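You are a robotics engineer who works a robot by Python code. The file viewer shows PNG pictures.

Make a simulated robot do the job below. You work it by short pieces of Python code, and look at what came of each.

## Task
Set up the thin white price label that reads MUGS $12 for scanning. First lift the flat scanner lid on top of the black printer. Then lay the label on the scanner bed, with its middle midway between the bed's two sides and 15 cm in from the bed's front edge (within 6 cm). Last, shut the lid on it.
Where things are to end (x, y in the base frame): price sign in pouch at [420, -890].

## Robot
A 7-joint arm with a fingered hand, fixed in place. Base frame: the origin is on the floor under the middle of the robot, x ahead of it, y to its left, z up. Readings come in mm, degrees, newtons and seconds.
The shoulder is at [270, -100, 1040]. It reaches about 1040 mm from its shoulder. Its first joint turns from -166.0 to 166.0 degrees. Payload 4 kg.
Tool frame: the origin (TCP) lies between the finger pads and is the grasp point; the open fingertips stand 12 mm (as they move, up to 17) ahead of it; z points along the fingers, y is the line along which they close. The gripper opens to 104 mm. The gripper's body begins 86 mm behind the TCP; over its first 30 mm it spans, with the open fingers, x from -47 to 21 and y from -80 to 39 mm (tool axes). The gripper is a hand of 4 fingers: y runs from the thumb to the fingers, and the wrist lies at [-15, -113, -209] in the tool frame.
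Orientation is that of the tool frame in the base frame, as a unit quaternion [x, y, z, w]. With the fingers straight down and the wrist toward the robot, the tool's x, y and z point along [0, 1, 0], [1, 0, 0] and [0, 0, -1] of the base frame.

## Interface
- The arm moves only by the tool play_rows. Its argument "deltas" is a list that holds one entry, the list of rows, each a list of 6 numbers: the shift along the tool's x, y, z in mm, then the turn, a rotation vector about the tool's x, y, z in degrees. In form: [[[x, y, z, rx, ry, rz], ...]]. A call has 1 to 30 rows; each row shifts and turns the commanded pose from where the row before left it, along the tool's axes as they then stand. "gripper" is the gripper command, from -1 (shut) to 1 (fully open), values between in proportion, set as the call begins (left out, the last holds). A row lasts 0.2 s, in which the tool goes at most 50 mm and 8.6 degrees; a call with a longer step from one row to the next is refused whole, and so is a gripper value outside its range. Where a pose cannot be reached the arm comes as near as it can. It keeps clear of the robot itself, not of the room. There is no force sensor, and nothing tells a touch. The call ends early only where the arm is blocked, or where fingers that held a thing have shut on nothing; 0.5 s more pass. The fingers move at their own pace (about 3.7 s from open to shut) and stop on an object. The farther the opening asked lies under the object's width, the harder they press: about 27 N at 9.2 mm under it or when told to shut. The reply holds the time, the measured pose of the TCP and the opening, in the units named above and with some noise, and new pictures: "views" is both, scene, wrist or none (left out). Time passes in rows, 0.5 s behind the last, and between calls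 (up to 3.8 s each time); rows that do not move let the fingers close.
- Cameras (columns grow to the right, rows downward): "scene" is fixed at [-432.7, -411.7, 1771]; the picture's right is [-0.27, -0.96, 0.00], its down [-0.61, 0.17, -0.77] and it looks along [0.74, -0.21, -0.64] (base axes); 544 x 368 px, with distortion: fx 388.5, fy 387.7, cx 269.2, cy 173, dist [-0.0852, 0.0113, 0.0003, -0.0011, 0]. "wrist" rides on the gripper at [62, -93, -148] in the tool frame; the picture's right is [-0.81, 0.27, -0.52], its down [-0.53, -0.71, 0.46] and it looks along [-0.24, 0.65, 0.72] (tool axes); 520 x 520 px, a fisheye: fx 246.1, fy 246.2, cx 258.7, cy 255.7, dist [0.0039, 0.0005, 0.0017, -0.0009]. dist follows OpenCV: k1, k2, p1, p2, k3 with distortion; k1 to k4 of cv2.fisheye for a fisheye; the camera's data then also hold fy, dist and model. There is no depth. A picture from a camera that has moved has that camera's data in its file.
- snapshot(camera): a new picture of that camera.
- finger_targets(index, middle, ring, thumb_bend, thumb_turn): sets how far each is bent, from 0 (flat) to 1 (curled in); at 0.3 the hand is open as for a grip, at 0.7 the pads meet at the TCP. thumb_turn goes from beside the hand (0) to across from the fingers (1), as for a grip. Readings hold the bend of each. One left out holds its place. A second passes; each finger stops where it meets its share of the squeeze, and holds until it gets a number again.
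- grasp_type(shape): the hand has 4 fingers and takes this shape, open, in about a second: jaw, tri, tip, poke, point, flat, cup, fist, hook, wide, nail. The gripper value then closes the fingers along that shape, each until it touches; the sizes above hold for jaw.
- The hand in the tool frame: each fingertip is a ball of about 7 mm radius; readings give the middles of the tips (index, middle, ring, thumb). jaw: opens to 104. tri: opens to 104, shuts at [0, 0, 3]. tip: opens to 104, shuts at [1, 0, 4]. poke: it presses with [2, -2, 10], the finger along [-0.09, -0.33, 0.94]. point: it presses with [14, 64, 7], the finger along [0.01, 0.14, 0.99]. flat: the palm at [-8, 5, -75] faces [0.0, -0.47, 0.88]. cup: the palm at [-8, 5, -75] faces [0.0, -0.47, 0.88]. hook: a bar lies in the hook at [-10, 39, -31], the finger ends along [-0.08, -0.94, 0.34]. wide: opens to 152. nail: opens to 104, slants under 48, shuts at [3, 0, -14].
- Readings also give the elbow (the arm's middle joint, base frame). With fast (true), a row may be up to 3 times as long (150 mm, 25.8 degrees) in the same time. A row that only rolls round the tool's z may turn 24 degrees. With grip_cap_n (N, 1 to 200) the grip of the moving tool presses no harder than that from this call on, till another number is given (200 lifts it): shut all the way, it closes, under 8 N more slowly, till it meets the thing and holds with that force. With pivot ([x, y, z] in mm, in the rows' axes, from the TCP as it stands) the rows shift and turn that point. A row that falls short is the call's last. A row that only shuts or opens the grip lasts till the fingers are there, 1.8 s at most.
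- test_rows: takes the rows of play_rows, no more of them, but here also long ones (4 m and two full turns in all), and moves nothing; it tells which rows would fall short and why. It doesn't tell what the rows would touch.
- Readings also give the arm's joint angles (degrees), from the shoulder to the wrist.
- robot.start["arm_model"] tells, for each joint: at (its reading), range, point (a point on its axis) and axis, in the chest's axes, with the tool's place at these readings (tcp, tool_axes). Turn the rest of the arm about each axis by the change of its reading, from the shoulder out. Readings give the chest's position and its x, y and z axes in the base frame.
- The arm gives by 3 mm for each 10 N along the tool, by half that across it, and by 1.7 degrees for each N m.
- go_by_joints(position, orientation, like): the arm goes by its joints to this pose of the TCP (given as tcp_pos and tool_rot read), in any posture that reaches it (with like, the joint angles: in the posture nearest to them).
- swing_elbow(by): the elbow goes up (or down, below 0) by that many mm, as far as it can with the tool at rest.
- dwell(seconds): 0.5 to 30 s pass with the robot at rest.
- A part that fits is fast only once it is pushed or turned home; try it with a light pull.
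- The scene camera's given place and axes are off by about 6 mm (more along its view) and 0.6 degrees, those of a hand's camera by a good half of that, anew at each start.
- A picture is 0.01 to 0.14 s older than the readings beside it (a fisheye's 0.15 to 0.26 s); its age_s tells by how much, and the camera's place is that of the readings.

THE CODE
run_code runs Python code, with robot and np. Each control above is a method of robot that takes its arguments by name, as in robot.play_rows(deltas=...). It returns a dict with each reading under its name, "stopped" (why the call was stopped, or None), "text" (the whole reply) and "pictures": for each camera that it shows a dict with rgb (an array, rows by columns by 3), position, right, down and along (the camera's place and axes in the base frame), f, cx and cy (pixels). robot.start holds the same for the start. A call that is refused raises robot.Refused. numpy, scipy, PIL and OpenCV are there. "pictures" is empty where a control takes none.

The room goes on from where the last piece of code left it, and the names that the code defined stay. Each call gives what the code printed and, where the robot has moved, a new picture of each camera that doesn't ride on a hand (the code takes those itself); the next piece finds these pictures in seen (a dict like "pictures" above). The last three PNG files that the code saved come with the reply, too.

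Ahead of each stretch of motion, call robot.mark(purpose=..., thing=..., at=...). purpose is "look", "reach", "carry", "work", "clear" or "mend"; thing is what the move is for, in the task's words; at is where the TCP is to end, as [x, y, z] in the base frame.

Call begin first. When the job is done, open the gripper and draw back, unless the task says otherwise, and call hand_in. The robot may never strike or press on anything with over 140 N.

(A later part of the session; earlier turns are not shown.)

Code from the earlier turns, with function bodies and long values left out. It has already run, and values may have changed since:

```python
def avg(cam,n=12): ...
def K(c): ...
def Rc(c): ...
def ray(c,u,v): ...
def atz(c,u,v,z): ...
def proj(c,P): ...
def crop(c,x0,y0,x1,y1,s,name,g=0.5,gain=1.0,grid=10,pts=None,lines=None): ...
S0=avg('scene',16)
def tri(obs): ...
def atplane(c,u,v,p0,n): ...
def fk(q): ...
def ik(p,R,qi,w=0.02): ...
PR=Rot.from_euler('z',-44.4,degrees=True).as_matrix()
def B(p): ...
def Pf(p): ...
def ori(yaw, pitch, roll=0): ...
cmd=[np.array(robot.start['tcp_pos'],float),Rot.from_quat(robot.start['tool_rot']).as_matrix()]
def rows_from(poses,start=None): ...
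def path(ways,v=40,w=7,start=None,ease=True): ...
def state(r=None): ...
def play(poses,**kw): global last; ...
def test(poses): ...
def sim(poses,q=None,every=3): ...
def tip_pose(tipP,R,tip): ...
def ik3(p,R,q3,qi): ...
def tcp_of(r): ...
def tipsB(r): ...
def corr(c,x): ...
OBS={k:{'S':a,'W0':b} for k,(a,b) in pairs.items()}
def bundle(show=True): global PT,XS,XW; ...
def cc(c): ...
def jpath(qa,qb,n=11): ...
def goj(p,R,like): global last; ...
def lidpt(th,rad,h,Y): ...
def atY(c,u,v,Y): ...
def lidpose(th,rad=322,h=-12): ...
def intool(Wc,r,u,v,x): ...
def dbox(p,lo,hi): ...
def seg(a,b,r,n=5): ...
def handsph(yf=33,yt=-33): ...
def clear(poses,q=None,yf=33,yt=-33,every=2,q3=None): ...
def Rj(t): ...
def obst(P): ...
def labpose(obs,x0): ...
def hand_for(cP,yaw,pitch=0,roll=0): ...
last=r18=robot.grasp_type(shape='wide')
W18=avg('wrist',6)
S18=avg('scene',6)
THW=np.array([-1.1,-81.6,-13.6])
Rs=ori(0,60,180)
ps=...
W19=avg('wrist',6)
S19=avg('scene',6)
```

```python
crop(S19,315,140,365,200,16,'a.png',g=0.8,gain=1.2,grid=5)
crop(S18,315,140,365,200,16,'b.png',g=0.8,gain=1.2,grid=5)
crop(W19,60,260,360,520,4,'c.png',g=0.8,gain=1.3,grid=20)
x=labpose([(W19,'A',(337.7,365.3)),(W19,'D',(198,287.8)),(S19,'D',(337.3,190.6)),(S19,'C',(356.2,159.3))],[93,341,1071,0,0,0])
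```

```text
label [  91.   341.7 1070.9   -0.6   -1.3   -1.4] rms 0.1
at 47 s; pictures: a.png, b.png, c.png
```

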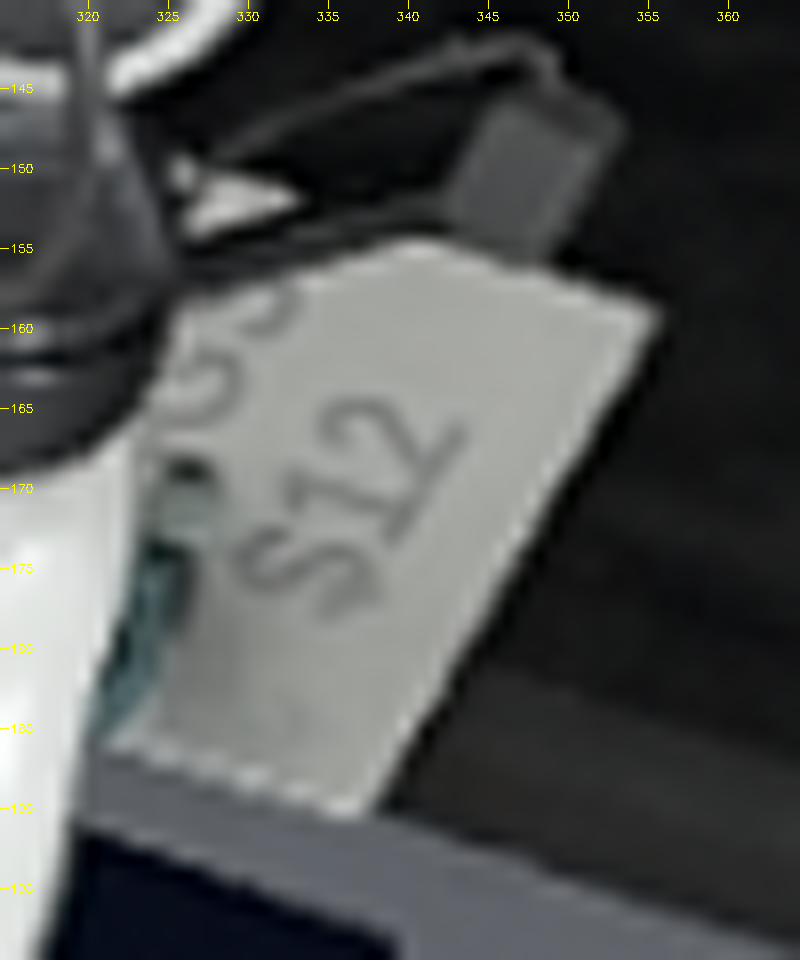

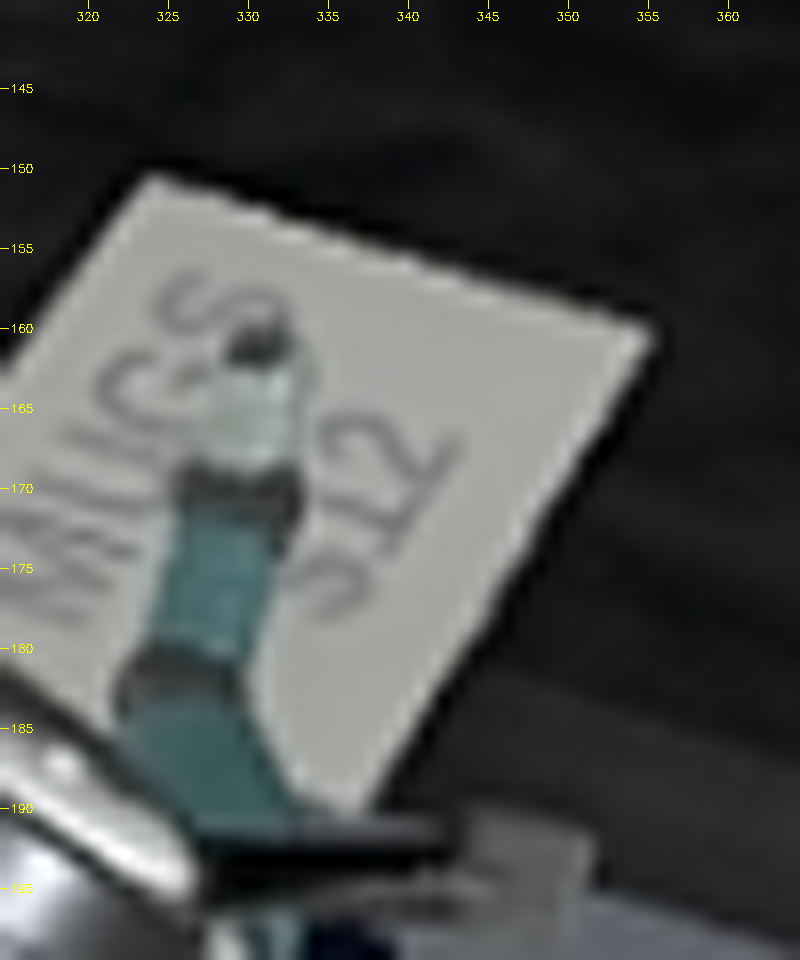

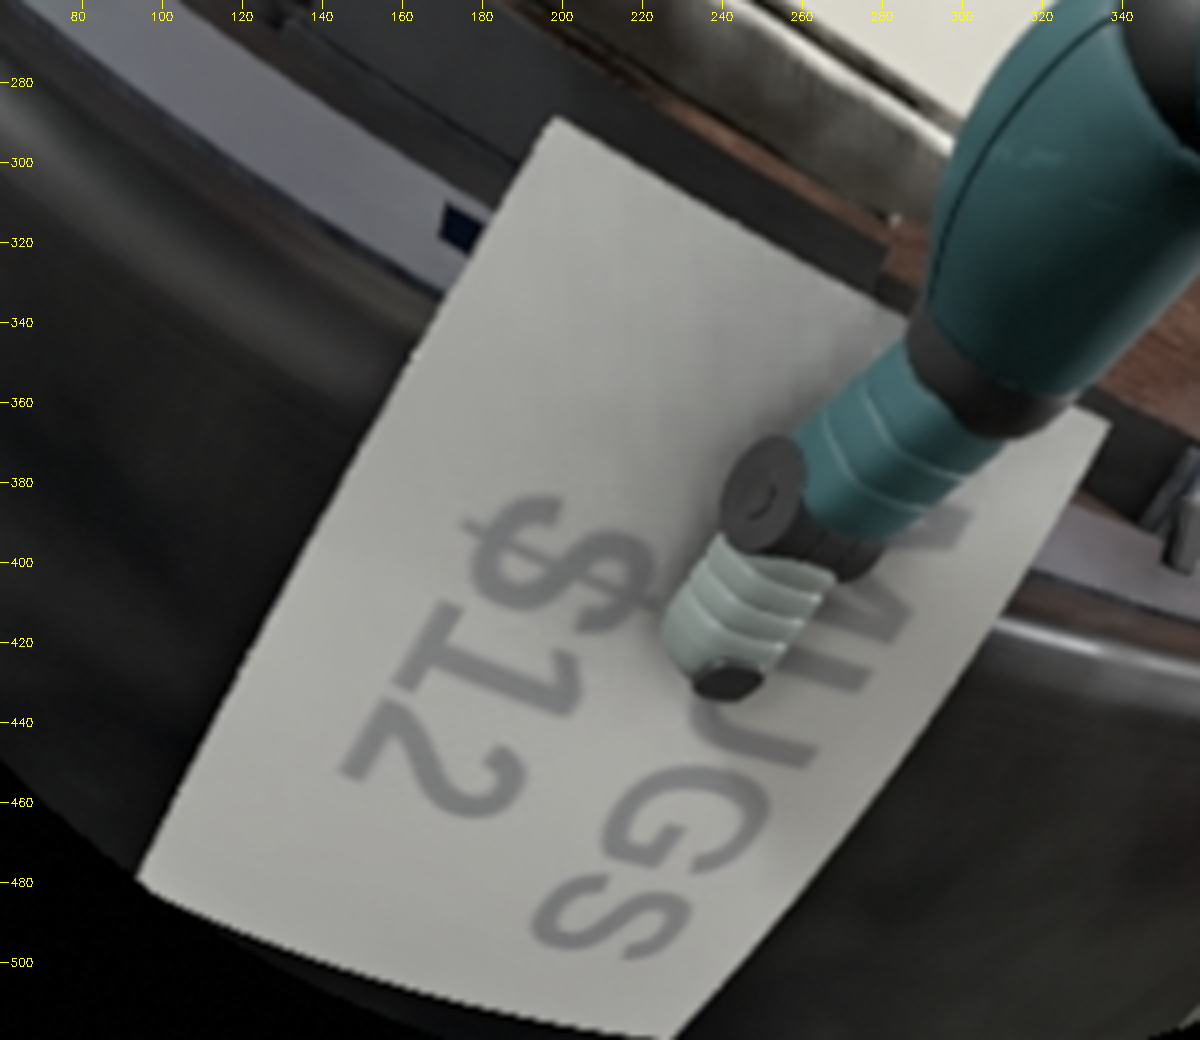

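```python
THW=np.array([0.4,-83.8,-16.0]);Rs=ori(0,66,180)
ps=[tip_pose([64.8,343,1078],ori(0,63,180),THW),tip_pose([65,343,1077],Rs,THW),tip_pose([65,343,1075],Rs,THW)]
r20=play(ps)
W20=avg('wrist',6);S20=avg('scene',6)
crop(S20,315,140,365,200,12,'a.png',g=0.8,gain=1.2,grid=5)
crop(W20,60,260,360,520,4,'c.png',g=0.8,gain=1.3,grid=20)
```

```text
t 48.2 stopped None tcpP [  -6.7  342.4 1029.1] errP [-1.6 -1.   2.8] rot err [ 0.6  0.1 -0.3]
 w 152.1 bend [0.14, 0.16, 0.13, 0.0, 1.0] q [63.3, 42.4, -42.3, 73.2, 17.1, 80.8, 121.4] elbowP [-191.1  675.4 1332.2]
 tips [[6.0, 81.9, -15.2], [-11.1, 83.3, -13.2], [-27.0, 82.3, -16.9], [0.2, -83.4, -14.8]] 
 tipsP [array([ -87.4,  336. , 1008.9]), array([ -88. ,  353.1, 1006.4]), array([ -88.6,  369. , 1010.1]), array([  63. ,  342.7, 1077.3])]
at 48 s; pictures: scene, a.png, c.png
```

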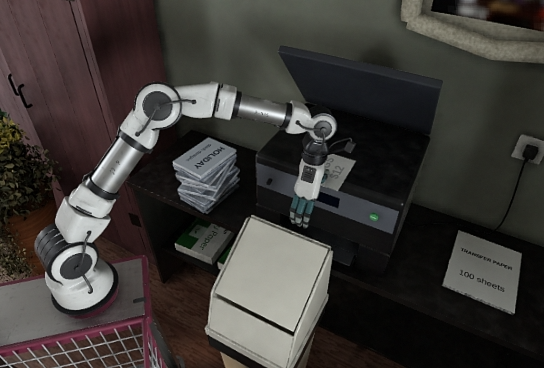

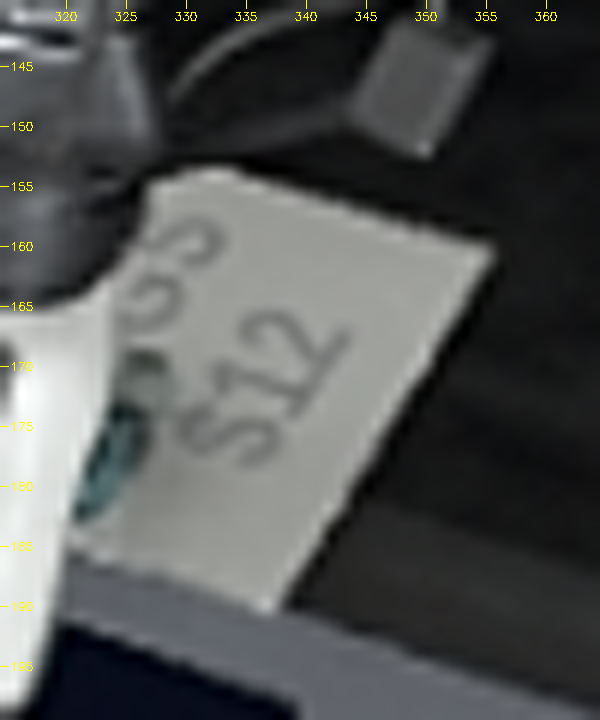

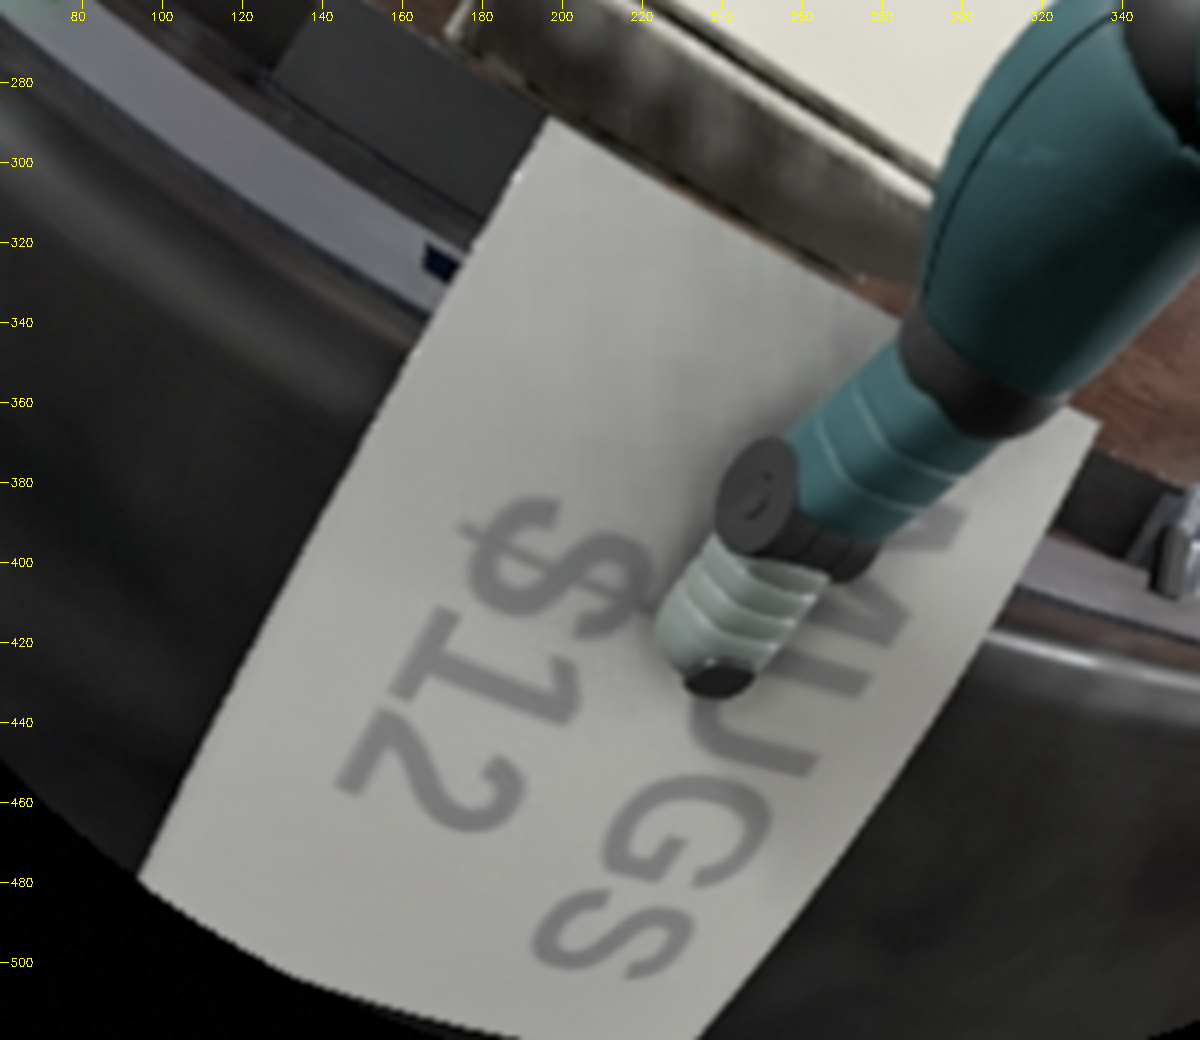

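```python
robot.mark(purpose='work',thing='price label',at=tip_pose([170,341.5,1075],Rs,THW)[0].round().tolist())
ps=path([tip_pose([170,341.5,1075],Rs,THW)],v=11)
r21=play(ps)
W21=avg('wrist',6);S21=avg('scene',6)
crop(S21,250,60,440,230,6,'a.png',g=0.6,gain=1.2,grid=10)
crop(W21,60,160,380,520,3,'c.png',g=0.7,gain=1.3,grid=20)
```

```text
t 51.1 stopped None tcpP [  99.5  341.3 1028.9] errP [-0.4 -0.6  2.6] rot err [ 0.2  0.2 -0.1]
 w 151.6 bend [0.14, 0.16, 0.13, 0.0, 1.0] q [67.6, 55.5, -39.1, 45.0, 21.6, 95.0, 130.0] elbowP [-146.1  632.4 1255. ]
 tips [[6.0, 81.9, -15.2], [-11.1, 83.3, -13.2], [-27.0, 82.3, -16.9], [0.2, -83.4, -14.8]] 
 tipsP [array([  18.6,  335.2, 1009.2]), array([  18.2,  352.3, 1006.7]), array([  17.6,  368.2, 1010.5]), array([ 169.5,  341.2, 1076.6])]
at 51 s; pictures: scene, a.png, c.png
```

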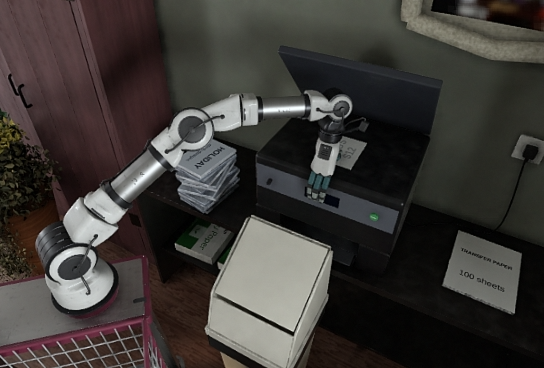

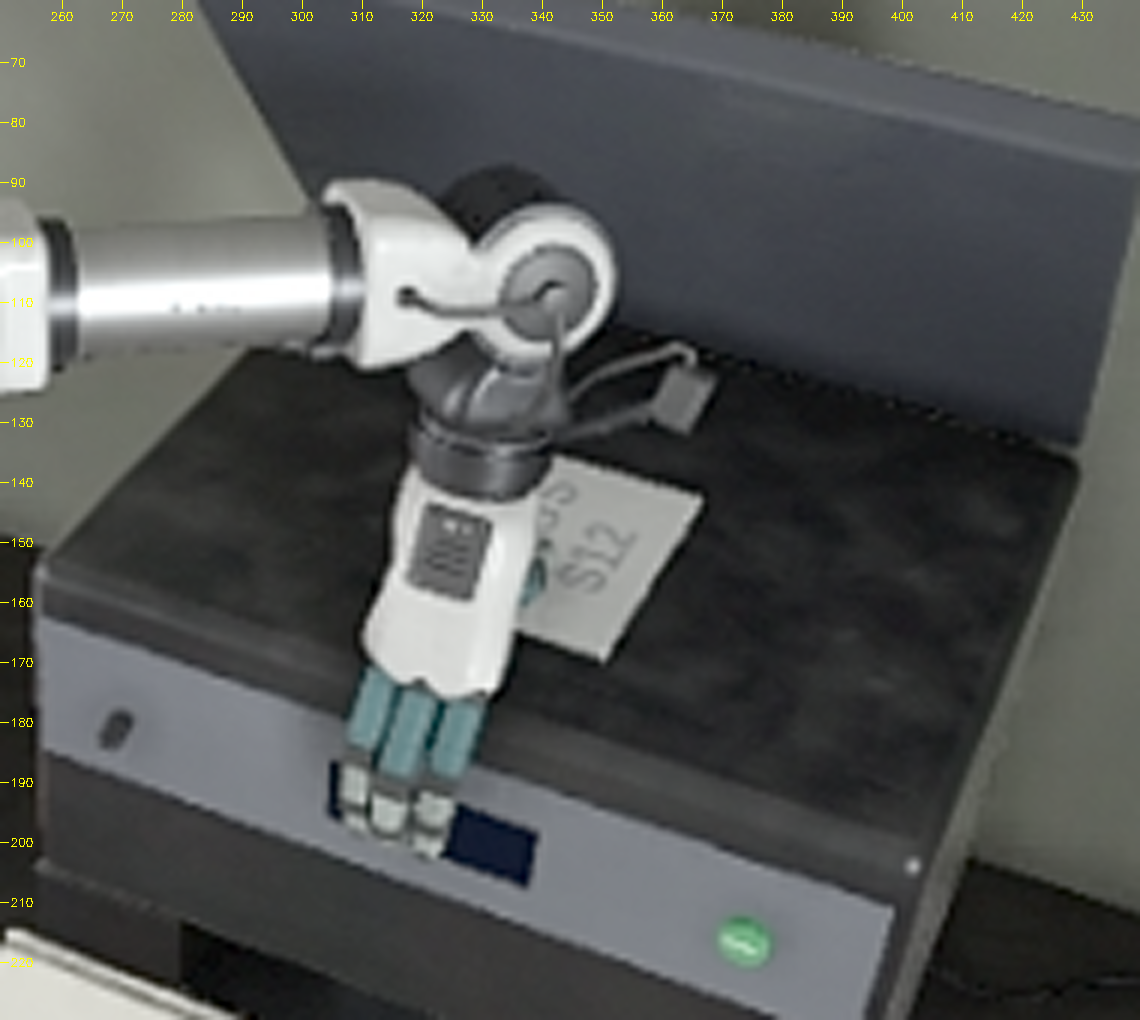

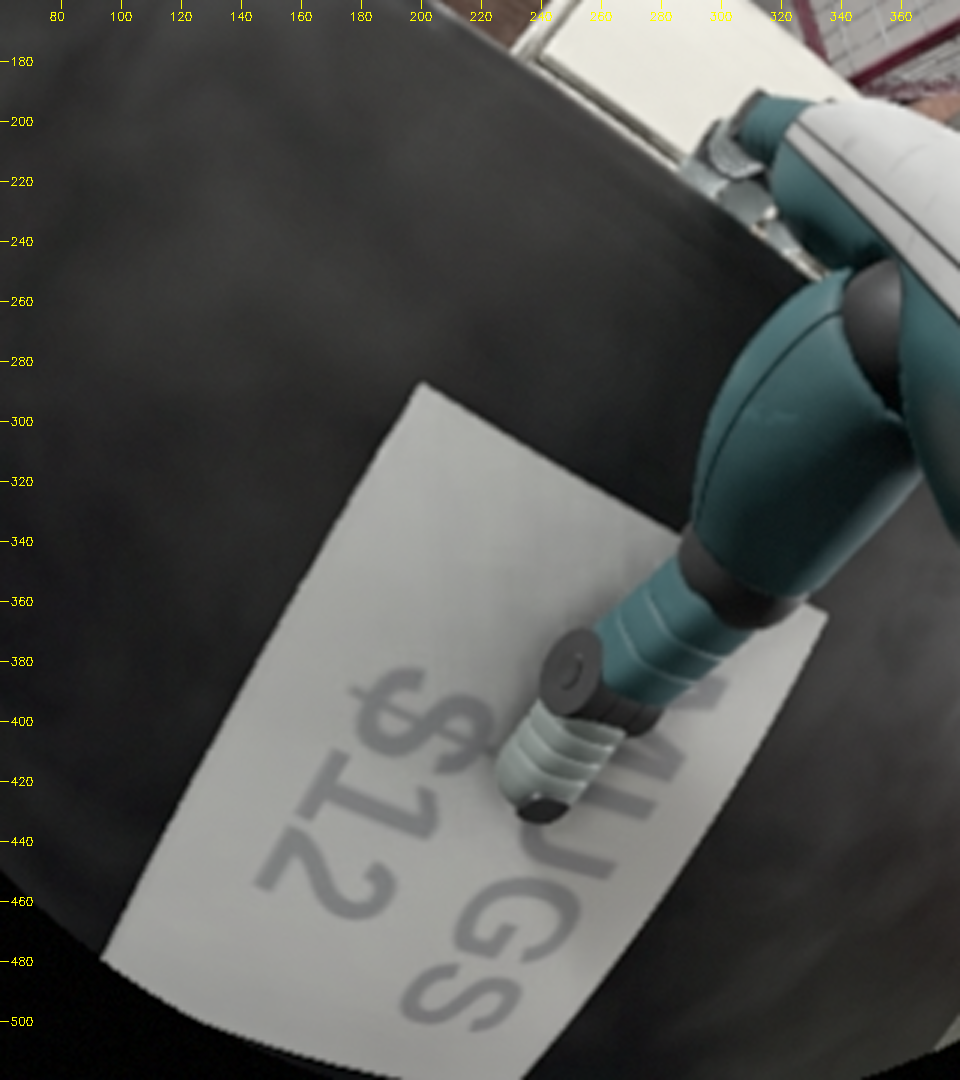

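```python
x=labpose([(W21,'A',(336,364.3)),(W21,'D',(200,286.3)),(S21,'D',(350.5,170)),(S21,'C',(367.3,142.3))],[193,341,1071,0,0,0])
print('base',B(x[:3]),'goal 420,-890; from front',x[0]-52)
HX,HZ=411.,1075.
print('model corners',lidpt(50,353,22,566),lidpt(50,353,-1,566),lidpt(0,353,22,566))
TH=np.array([0,-47,2.6])
def shut(th,h=30): return tip_pose(lidpt(th,333,h,410),ori(np.interp(th,[0,50],[-8,-15]),np.interp(th,[0,50],[36,20]),180),TH)
p1=(cmd[0]+[0,0,8],cmd[1]);p2=(cmd[0]+PR@[-3,0,22],cmd[1])
ways=[(B([85,360,1130]),ori(-4,48,180)),(B([110,395,1280]),ori(-12,25,180)),tip_pose([160,408,1385],ori(-15,19,180),TH),tip_pose([200,410,1388],ori(-15,19,180),TH),tip_pose([218,410,1374],ori(-15,20,180),TH)]
ps=[p1,p2]+path(ways,v=30,w=6,start=p2,ease=False)
print(len(ps),lidpt(50,333,30,410));qq=clear(ps,yf=60,yt=-47,every=1);test(ps)
```

```text
label [ 195.3  340.9 1070.2   -1.2   -1.4   -0.2] rms 0.34
base [ 426.3 -895.6 1070.2] goal 420,-890; from front 143.27453695471047
model corners [np.float64(200.94895152926912), 566, np.float64(1359.5550158341032)] [np.float64(183.32992933753263), 566, np.float64(1344.7709008113127)] [np.float64(58.0), 566, np.float64(1097.0)]
15 [np.float64(219.93305926795173), 410, np.float64(1349.3764278492158)]
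0 e0.0 [ 68.  57. -39.  42.  22.  97. 131.] [ 100.  342. 1034.]  hand:printer -27,lid 50 arm:lid 32,printer 137
1 e0.0 [ 69.  56. -39.  41.  22.  99. 130.] [  97.  342. 1048.]  hand:printer -13,lid 43 arm:lid 26,printer 151
2 e0.0 [ 67.  50. -39.  49.  23.  93. 130.] [  91.  347. 1074.]  hand:printer -5,lid 56 arm:lid 38,printer 177
3 e0.0 [ 66.  45. -39.  55.  25.  88. 130.] [  87.  353. 1100.]  hand:printer -5,lid 78 arm:lid 61,printer 201
4 e0.0 [ 65.  40. -39.  60.  27.  84. 130.] [  85.  359. 1126.]  hand:printer 6,lid 103 arm:lid 86,printer 224
5 e0.0 [ 64.  37. -39.  62.  29.  82. 131.] [  86.  365. 1154.]  hand:printer 30,lid 113 arm:lid 106,printer 247
6 e0.0 [ 63.  34. -39.  63.  30.  80. 132.] [  89.  372. 1183.]  hand:printer 56,lid 116 arm:lid 124,printer 271
7 e0.0 [ 62.  32. -40.  64.  32.  78. 134.] [  94.  378. 1212.]  hand:printer 82,lid 101 arm:lid 142,printer 294
8 e0.0 [ 61.  29. -40.  64.  33.  76. 136.] [ 100.  385. 1240.]  hand:lid 78,printer 109 arm:lid 159,printer 315
9 e0.0 [ 60.  27. -40.  64.  34.  74. 138.] [ 107.  392. 1268.]  hand:lid 57,printer 135 arm:lid 174,bin 335
10 e0.0 [ 59.  26. -40.  63.  35.  73. 141.] [ 115.  399. 1297.]  hand:lid 40,printer 162 arm:lid 186,bin 335
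11 e0.0 [ 58.  27. -40.  59.  35.  74. 145.] [ 128.  408. 1327.]  hand:lid 37,printer 192 arm:lid 195,bin 335
12 e0.0 [ 58.  28. -40.  55.  36.  73. 147.] [ 145.  413. 1342.]  hand:lid 37,printer 206 arm:lid 192,bin 335
13 e0.0 [ 60.  33. -40.  47.  37.  76. 151.] [ 176.  414. 1344.]  hand:lid 21,printer 208 arm:lid 172,bin 335
14 e0.0 [ 62.  37. -39.  41.  38.  78. 153.] [ 200.  415. 1331.]  hand:lid 8,printer 195 arm:lid 146,printer 322
every row is in reach
fingertips at the last pose, as now bent (base frame): [[455.0, -812.0, 1259.0], [471.0, -805.0, 1257.0], [483.0, -794.0, 1258.0], [489.0, -858.0, 1415.0]]
at 51 s; pictures: scene
```

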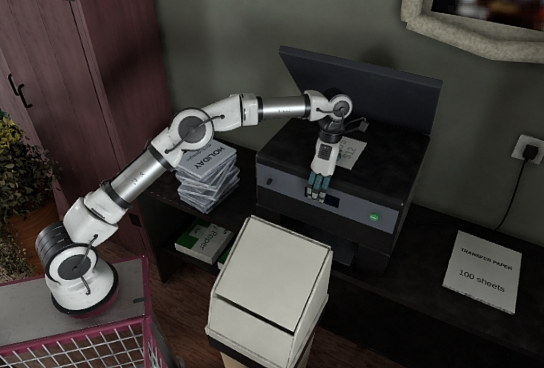

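```python
pc=(B([60,350,1092]),ori(-2,57,180))
robot.mark(purpose='clear',thing='price label',at=pc[0].round().tolist())
ps=[p1,p2]+path([pc],v=25,w=5,start=p2,ease=False)
play(ps)
S22=avg('scene',6)
ways=[(B([100,395,1280]),ori(-12,25,180)),tip_pose([158,408,1385],ori(-15,19,180),TH),tip_pose([200,410,1388],ori(-15,19,180),TH),tip_pose([217,410,1375],ori(-15,20,180),TH)]
ps=path(ways,v=32,w=6)
robot.mark(purpose='reach',thing='scanner lid',at=ps[-1][0].round().tolist())
r23=play(ps,gripper=0.05)
W23=avg('wrist',6);S23=avg('scene',8)
crop(S23,230,0,460,230,5,'a.png',g=0.6,gain=1.2,grid=10,pts=proj(cc(S23),tipsB(r23)))
crop(W23,0,0,520,520,2,'c.png',g=0.6,gain=1.3,grid=20)
```

```text
t 52.6 stopped None tcpP [  59.1  349.3 1092.6] errP [-0.9 -0.7  0.6] rot err [ 0.   0.  -0.1]
 w 151.2 bend [0.14, 0.16, 0.13, 0.0, 1.0] q [65.0, 42.5, -40.2, 61.0, 22.8, 86.8, 127.0] elbowP [-192.3  667.  1332.7]
 tips [[6.0, 81.9, -15.2], [-11.1, 83.3, -13.2], [-27.0, 82.3, -16.9], [1.4, -83.2, -14.7]] 
 tipsP [array([ -18. ,  345.8, 1060.7]), array([ -17.5,  362.9, 1058.3]), array([ -18.2,  378.8, 1061.9]), array([ 120.8,  345.9, 1150.3])]
t 55.6 stopped None tcpP [ 198.4  417.1 1331.7] errP [-0.7  2.3 -0. ] rot err [-0.3  0.2  0.2]
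 w 77.8 bend [0.39, 0.39, 0.39, 0.41, 0.99] q [60.9, 36.1, -39.8, 41.6, 38.4, 78.3, 153.0] elbowP [-218.4  697.6 1363.4]
 tips [[6.0, 46.4, 3.7], [-10.6, 47.0, 4.2], [-27.1, 48.6, 1.0], [-0.1, -47.4, 3.3]] 
 tipsP [array([ 184.7,  414.7, 1286.9]), array([ 189.3,  430.7, 1286.2]), array([ 190.2,  447.5, 1285.8]), array([ 217.3,  412. , 1375. ])]
at 56 s; pictures: scene, a.png, c.png
```

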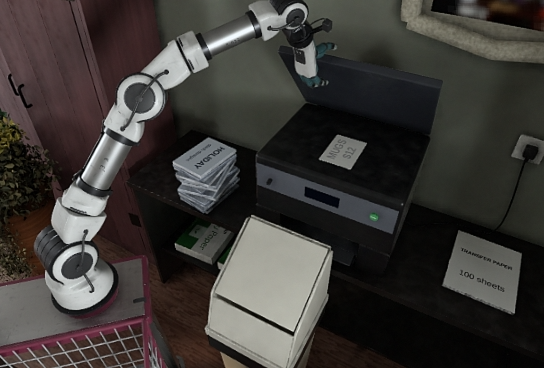

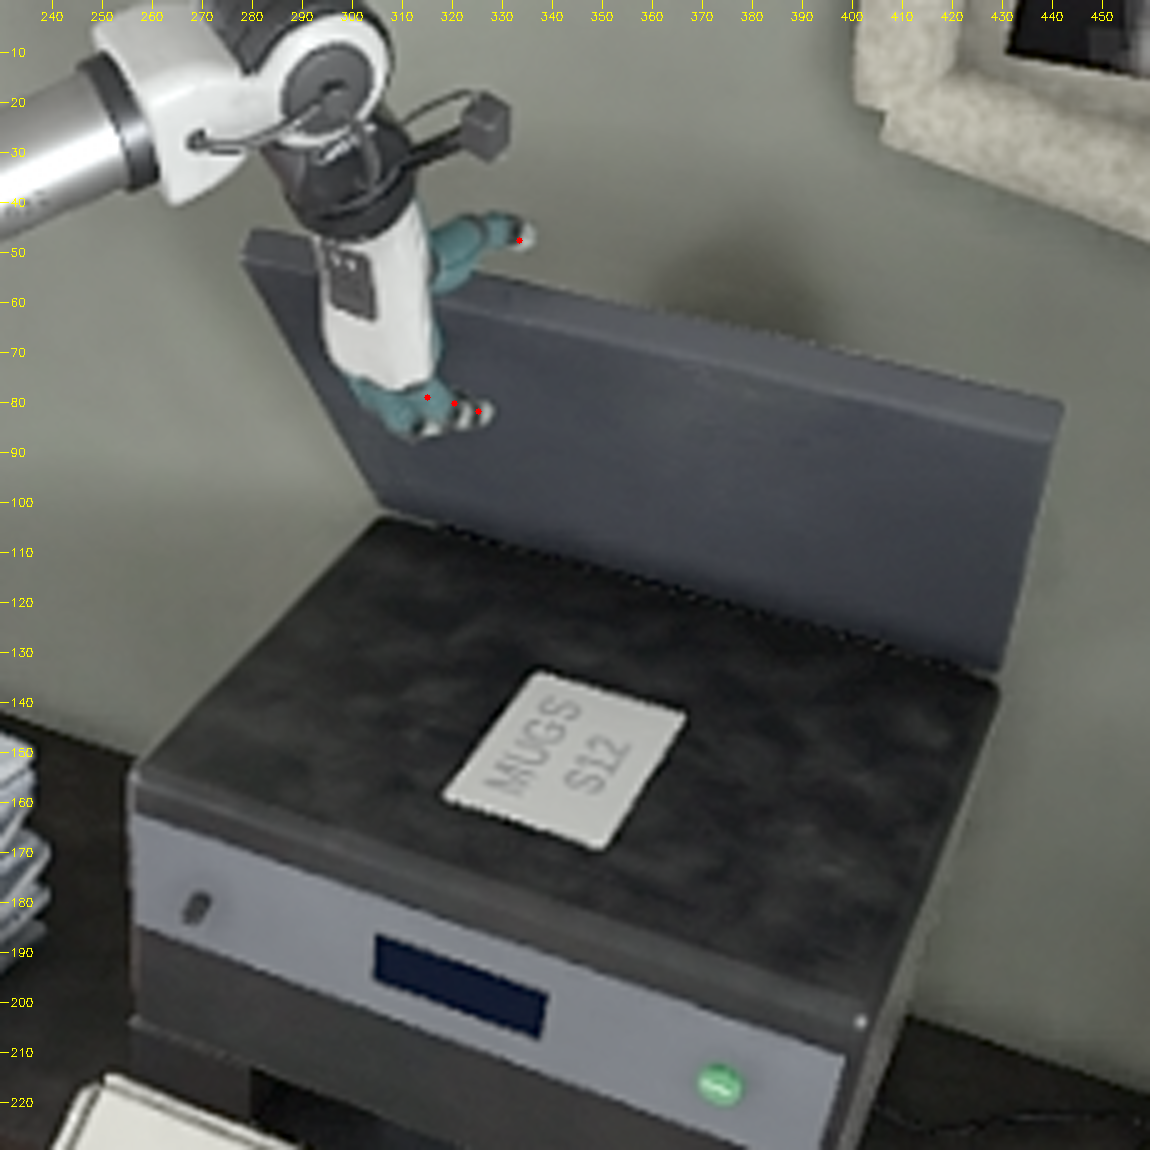

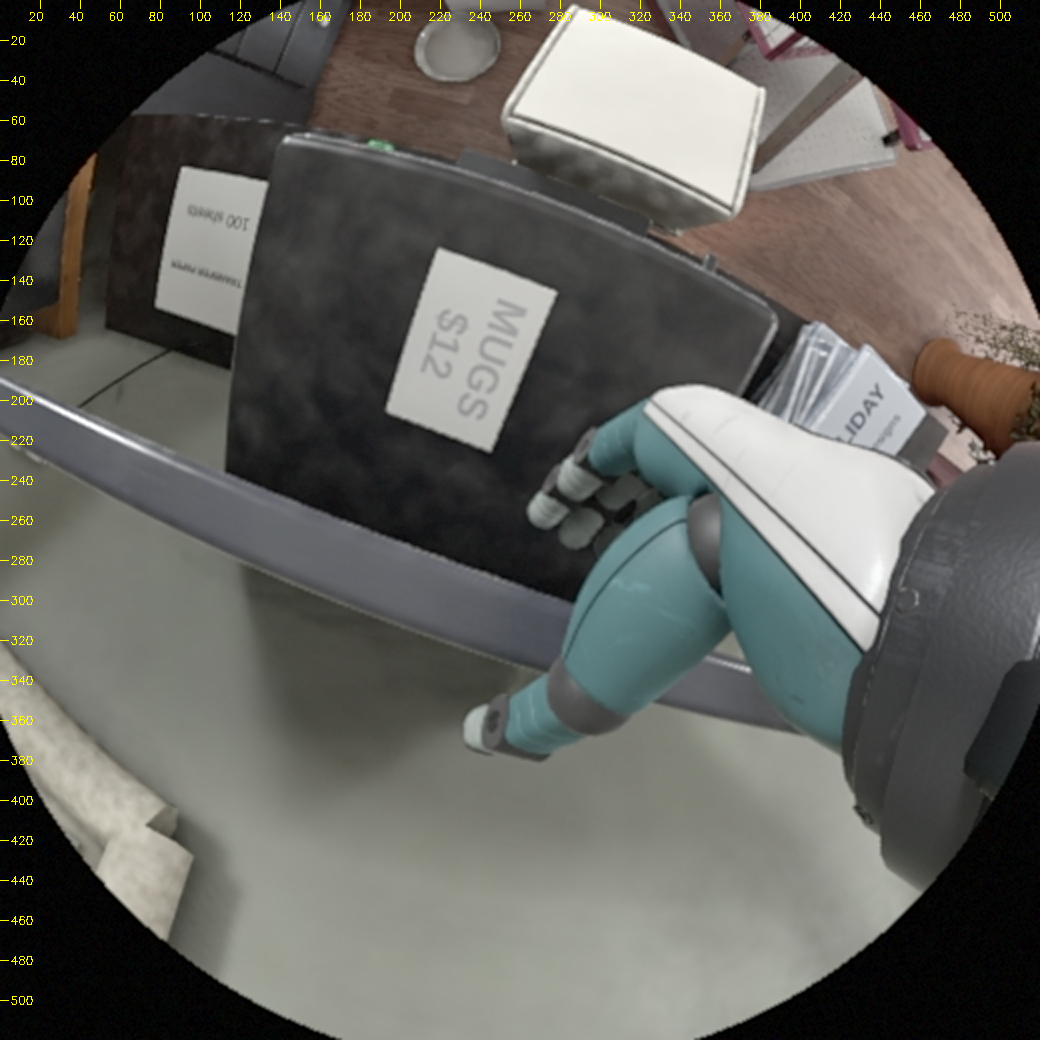

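```python
x=labpose([(W23,'A',(278.3,144.7)),(W23,'B',(245.7,226)),(W23,'C',(192.3,205)),(W23,'D',(219,123.3)),(S23,'A',(317.8,158.8)),(S23,'B',(337,133.5)),(S23,'D',(350.2,170)),(S23,'C',(367.3,142.3))],[193,341,1071,0,0,0])
print('base',B(x[:3]))
def shut(th,h=30): return tip_pose(lidpt(th,333,h,410),ori(np.interp(th,[0,50],[-6,-15]),np.interp(th,[0,10,50],[38,37,20]),180),TH)
ps=[tip_pose([218,410,1370],ori(-15,20,180),TH),tip_pose([218.5,410,1361],ori(-15,20,180),TH)]+[shut(t,h) for t,h in [(49.3,34),(47.3,31),(44.6,30),(41.4,30),(38,30),(34.4,30),(30.8,30),(27.2,30),(23.6,30),(20,30),(16.5,30),(13.2,30),(10.1,30),(7.4,30),(5.1,30),(3.2,30),(1.7,30),(0.7,30),(0,30)]]
F=np.array([[Pf(p+R@np.array(t)) for t in last['fingertips'][:3]] for p,R in ps])
d=obst(F.reshape(-1,3))['printer'].min()-8;print('finger clearance',d,F[-1])
assert d>8
test(ps)
robot.mark(purpose='work',thing='scanner lid',at=ps[-1][0].round().tolist())
r24=play(ps)
W24=avg('wrist',6);S24=avg('scene',12)
crop(S24,245,85,445,250,6,'a.png',g=0.5,gain=1.5,pts=[OBS[k]['S'] for k in ('lidFRtop','lidFRbot','lidBRtop','lidBLtop','lidFLtop')])
crop(W24,0,0,520,520,2,'c.png',g=0.6,gain=1.3,grid=20,pts=proj(cc(W24),np.array([PT[k] for k in ('lidFRtop','lidFRbot','lidFLtop','lidFLbot','dTR','dBR')])))
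```

```text
label [ 193.8  340.7 1069.5   -0.8   -0.4    1.6] rms 0.65
base [ 425.2 -894.7 1069.5]
finger clearance 5.322139948803882 [[  21.   410.  1030.7]
 [  22.8  426.5 1029.9]
 [  21.   443.2 1030.7]]
Traceback (most recent call last):
  File "code58", line 8, in <module>
    assert d>8
           ^^^
AssertionError
at 56 s; pictures: none, as the robot has not moved
```

```python
def shut(th,h=30): return tip_pose(lidpt(th,334,h,410),ori(np.interp(th,[0,50],[-6,-15]),np.interp(th,[0,12,50],[41,41,20]),180),TH)
ps=[tip_pose([218,410,1370],ori(-15,20,180),TH),tip_pose([218.5,410,1361],ori(-15,20,180),TH)]+[shut(t,h) for t,h in [(49.3,34),(47.3,31),(44.6,30),(41.4,30),(38,30),(34.4,30),(30.8,30),(27.2,30),(23.6,30),(20,30),(16.5,30),(13.2,30),(10.1,30),(7.4,30),(5.1,30),(3.2,30),(1.7,30),(0.7,30),(0,29.5)]]
F=np.array([[Pf(p+R@np.array(t)) for t in last['fingertips'][:3]] for p,R in ps])
d=obst(F.reshape(-1,3))['printer'].min()-8;print('finger clearance',d,F[-1])
assert d>8
assert 'every row is in reach' in test(ps)['text']
robot.mark(purpose='work',thing='scanner lid',at=ps[-1][0].round().tolist())
r24=play(ps)
W24=avg('wrist',6);S24=avg('scene',12)
crop(S24,245,85,445,250,6,'a.png',g=0.5,gain=1.5,pts=[OBS[k]['S'] for k in ('lidFRtop','lidFRbot','lidBRtop','lidBLtop','lidFLtop')])
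crop(W24,0,0,520,520,2,'c.png',g=0.6,gain=1.3,grid=20,pts=proj(cc(W24),np.array([PT[k] for k in ('lidFRtop','lidFRbot','lidFLtop','lidFLbot','dTR','dBR')])))
```

```text
finger clearance 11.8289126343238 [[  16.3  410.4 1033.3]
 [  18.   426.9 1032.5]
 [  16.3  443.6 1033.4]]
every row is in reach
fingertips at the last pose, as now bent (base frame): [[347.0, -720.0, 1033.0], [360.0, -709.0, 1033.0], [370.0, -696.0, 1035.0], [391.0, -763.0, 1105.0]]
t 60.2 stopped None tcpP [  46.1  412.7 1071.6] errP [ 1.7 -0.7  0.9] rot err [-0.1 -0.  -0.2]
 w 79.4 bend [0.39, 0.39, 0.39, 0.4, 0.98] q [55.9, 28.0, -40.3, 90.6, 29.4, 60.9, 125.9] elbowP [-256.6  726.8 1398.7]
 tips [[6.0, 46.4, 3.7], [-10.6, 47.0, 4.2], [-27.1, 48.6, 1.0], [-0.1, -47.4, 3.3]] 
 tipsP [array([  18. ,  409.5, 1034.2]), array([  19.6,  426. , 1033.4]), array([  17.9,  442.8, 1034.2]), array([  79.6,  409.5, 1105.2])]
at 60 s; pictures: scene, a.png, c.png
```

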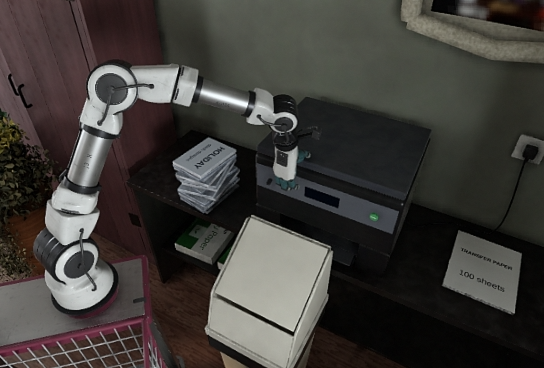

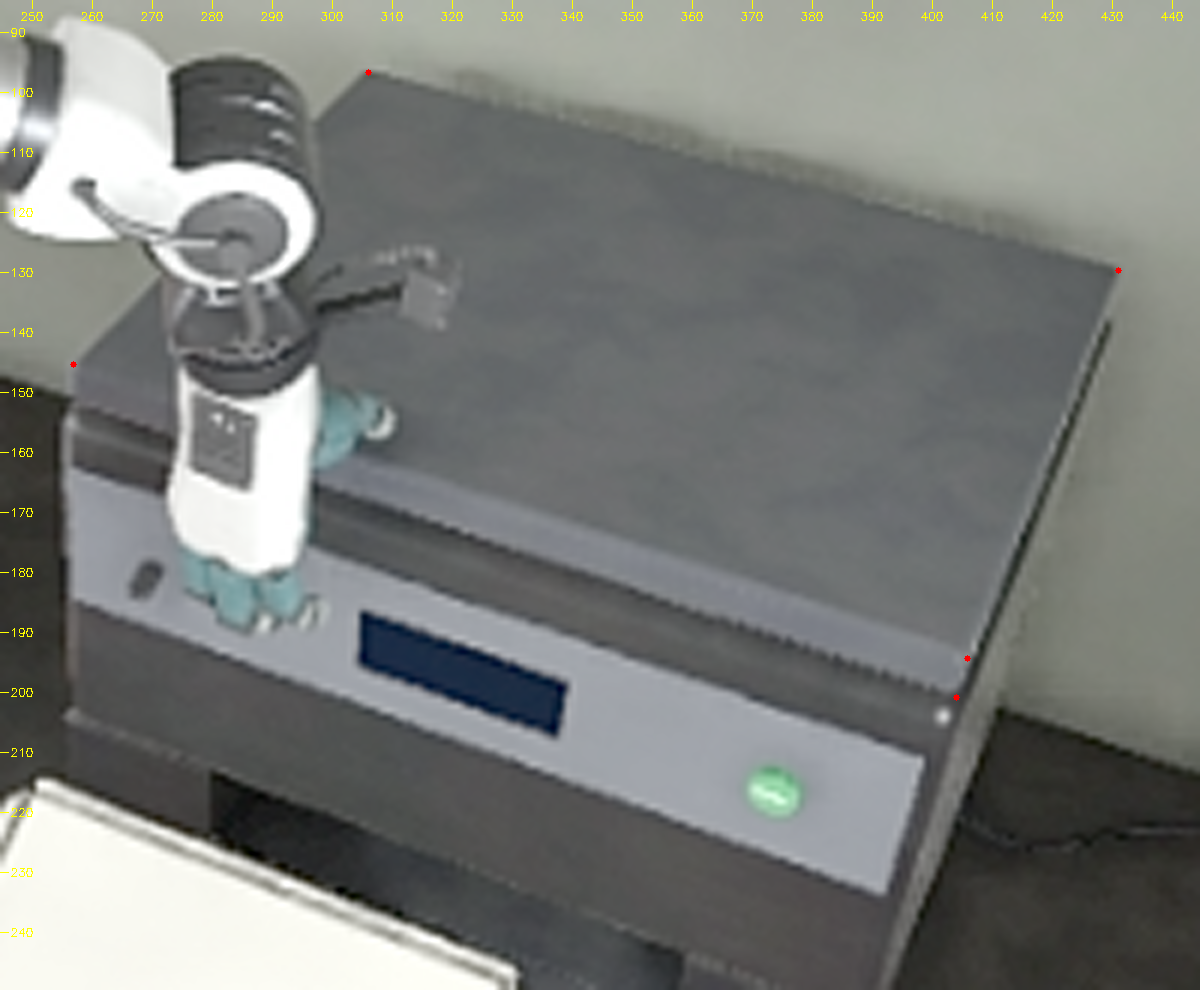

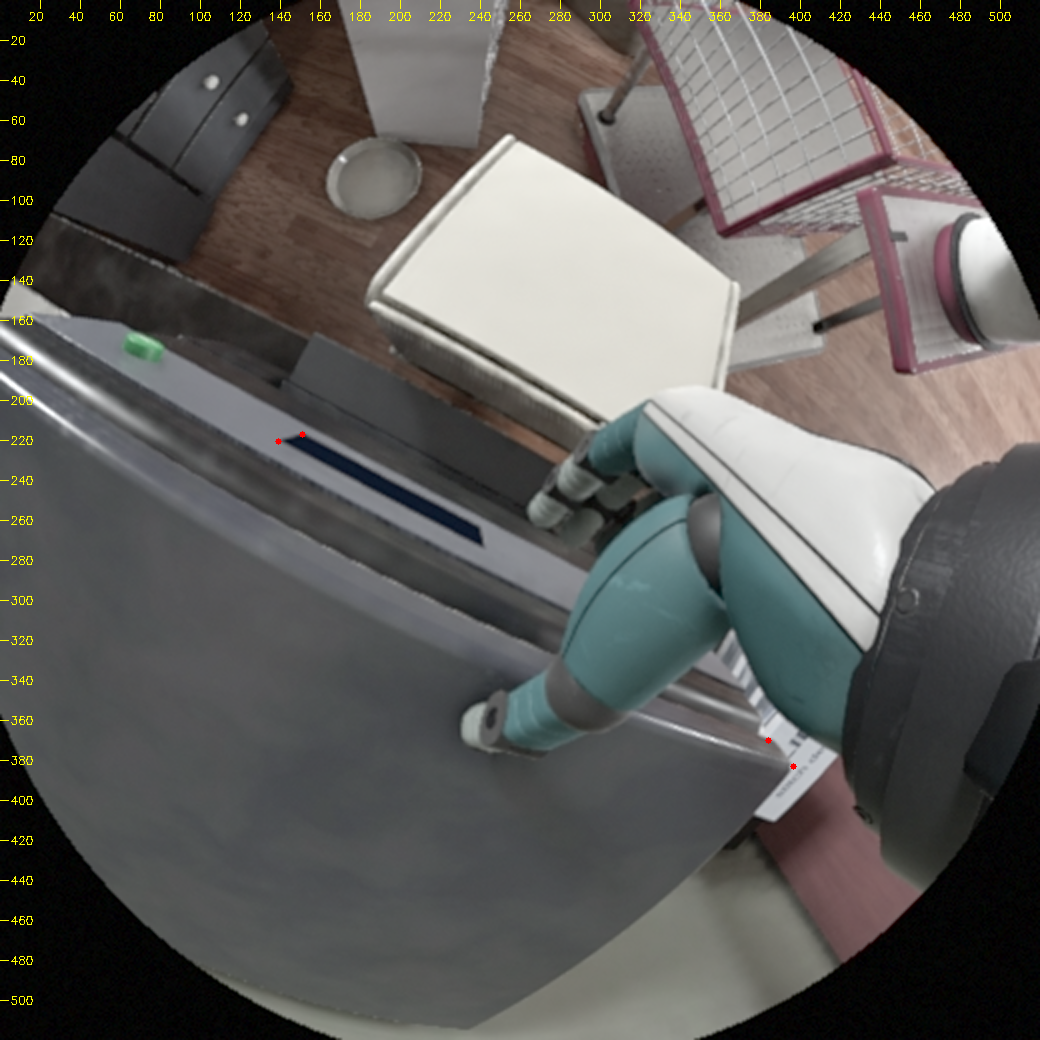

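```python
from scipy.ndimage import shift as nshift
def lidshift(S):
    a=S0['rgb'].mean(2);b=S['rgb'].mean(2)
    vv,uu=np.mgrid[:368,:544];line=145+(uu-257)*0.331
    m=(uu>330)&(uu<398)&(vv>line-4)&(vv<line+8.5)
    ds=np.arange(-2,2.01,.05);e=[-np.corrcoef(nshift(a,(d,0),order=3)[m],b[m])[0,1] for d in ds]
    return ds[int(np.argmin(e))]
d=lidshift(S24);print('lid edge shift px',d)
assert abs(d)<0.6
pe=(B([-70,430,1180]),ori(-8,36,180))
robot.mark(purpose='clear',thing='scanner lid',at=pe[0].round().tolist())
p1=(cmd[0]+PR@[-2,0,8],cmd[1])
r25=play([p1]+path([pe],v=28,start=p1),gripper=1)
S25=avg('scene',12);W25=avg('wrist',6)
print('after',lidshift(S25))
crop(S25,0,0,544,368,3,'a.png',g=0.5,gain=1.2,grid=0)
g=np.median(S25['rgb'][:,430:]/(S0['rgb'][:,430:]+1e-3))
D={'rgb':np.abs(S25['rgb']/g-S0['rgb'])*6};crop(D,0,0,544,368,2,'b.png',g=1,grid=0)
crop(W25,0,0,520,520,2,'c.png',g=0.6,gain=1.3,grid=0)
```

```text
lid edge shift px -0.14999999999999836
t 62.6 stopped None tcpP [ -69.9  430.3 1179.6] errP [ 0.1  0.3 -0.4] rot err [-0.3 -0.1 -0.1]
 w 151.3 bend [0.14, 0.16, 0.13, 0.0, 1.0] q [51.3, 8.0, -46.6, 99.5, 19.6, 64.1, 128.3] elbowP [-391.5  760.1 1457. ]
 tips [[6.9, 82.6, -14.3], [-10.7, 82.4, -12.8], [-27.6, 83.1, -17.1], [-0.6, -82.9, -15.3]] 
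 tipsP [array([-130.7,  431.6, 1121.5]), array([-127. ,  448.9, 1120.8]), array([-128.6,  466.1, 1122.8]), array([ -33.3,  425.9, 1255.4])]
after -0.09999999999999831
at 63 s; pictures: scene, a.png, b.png, c.png
```

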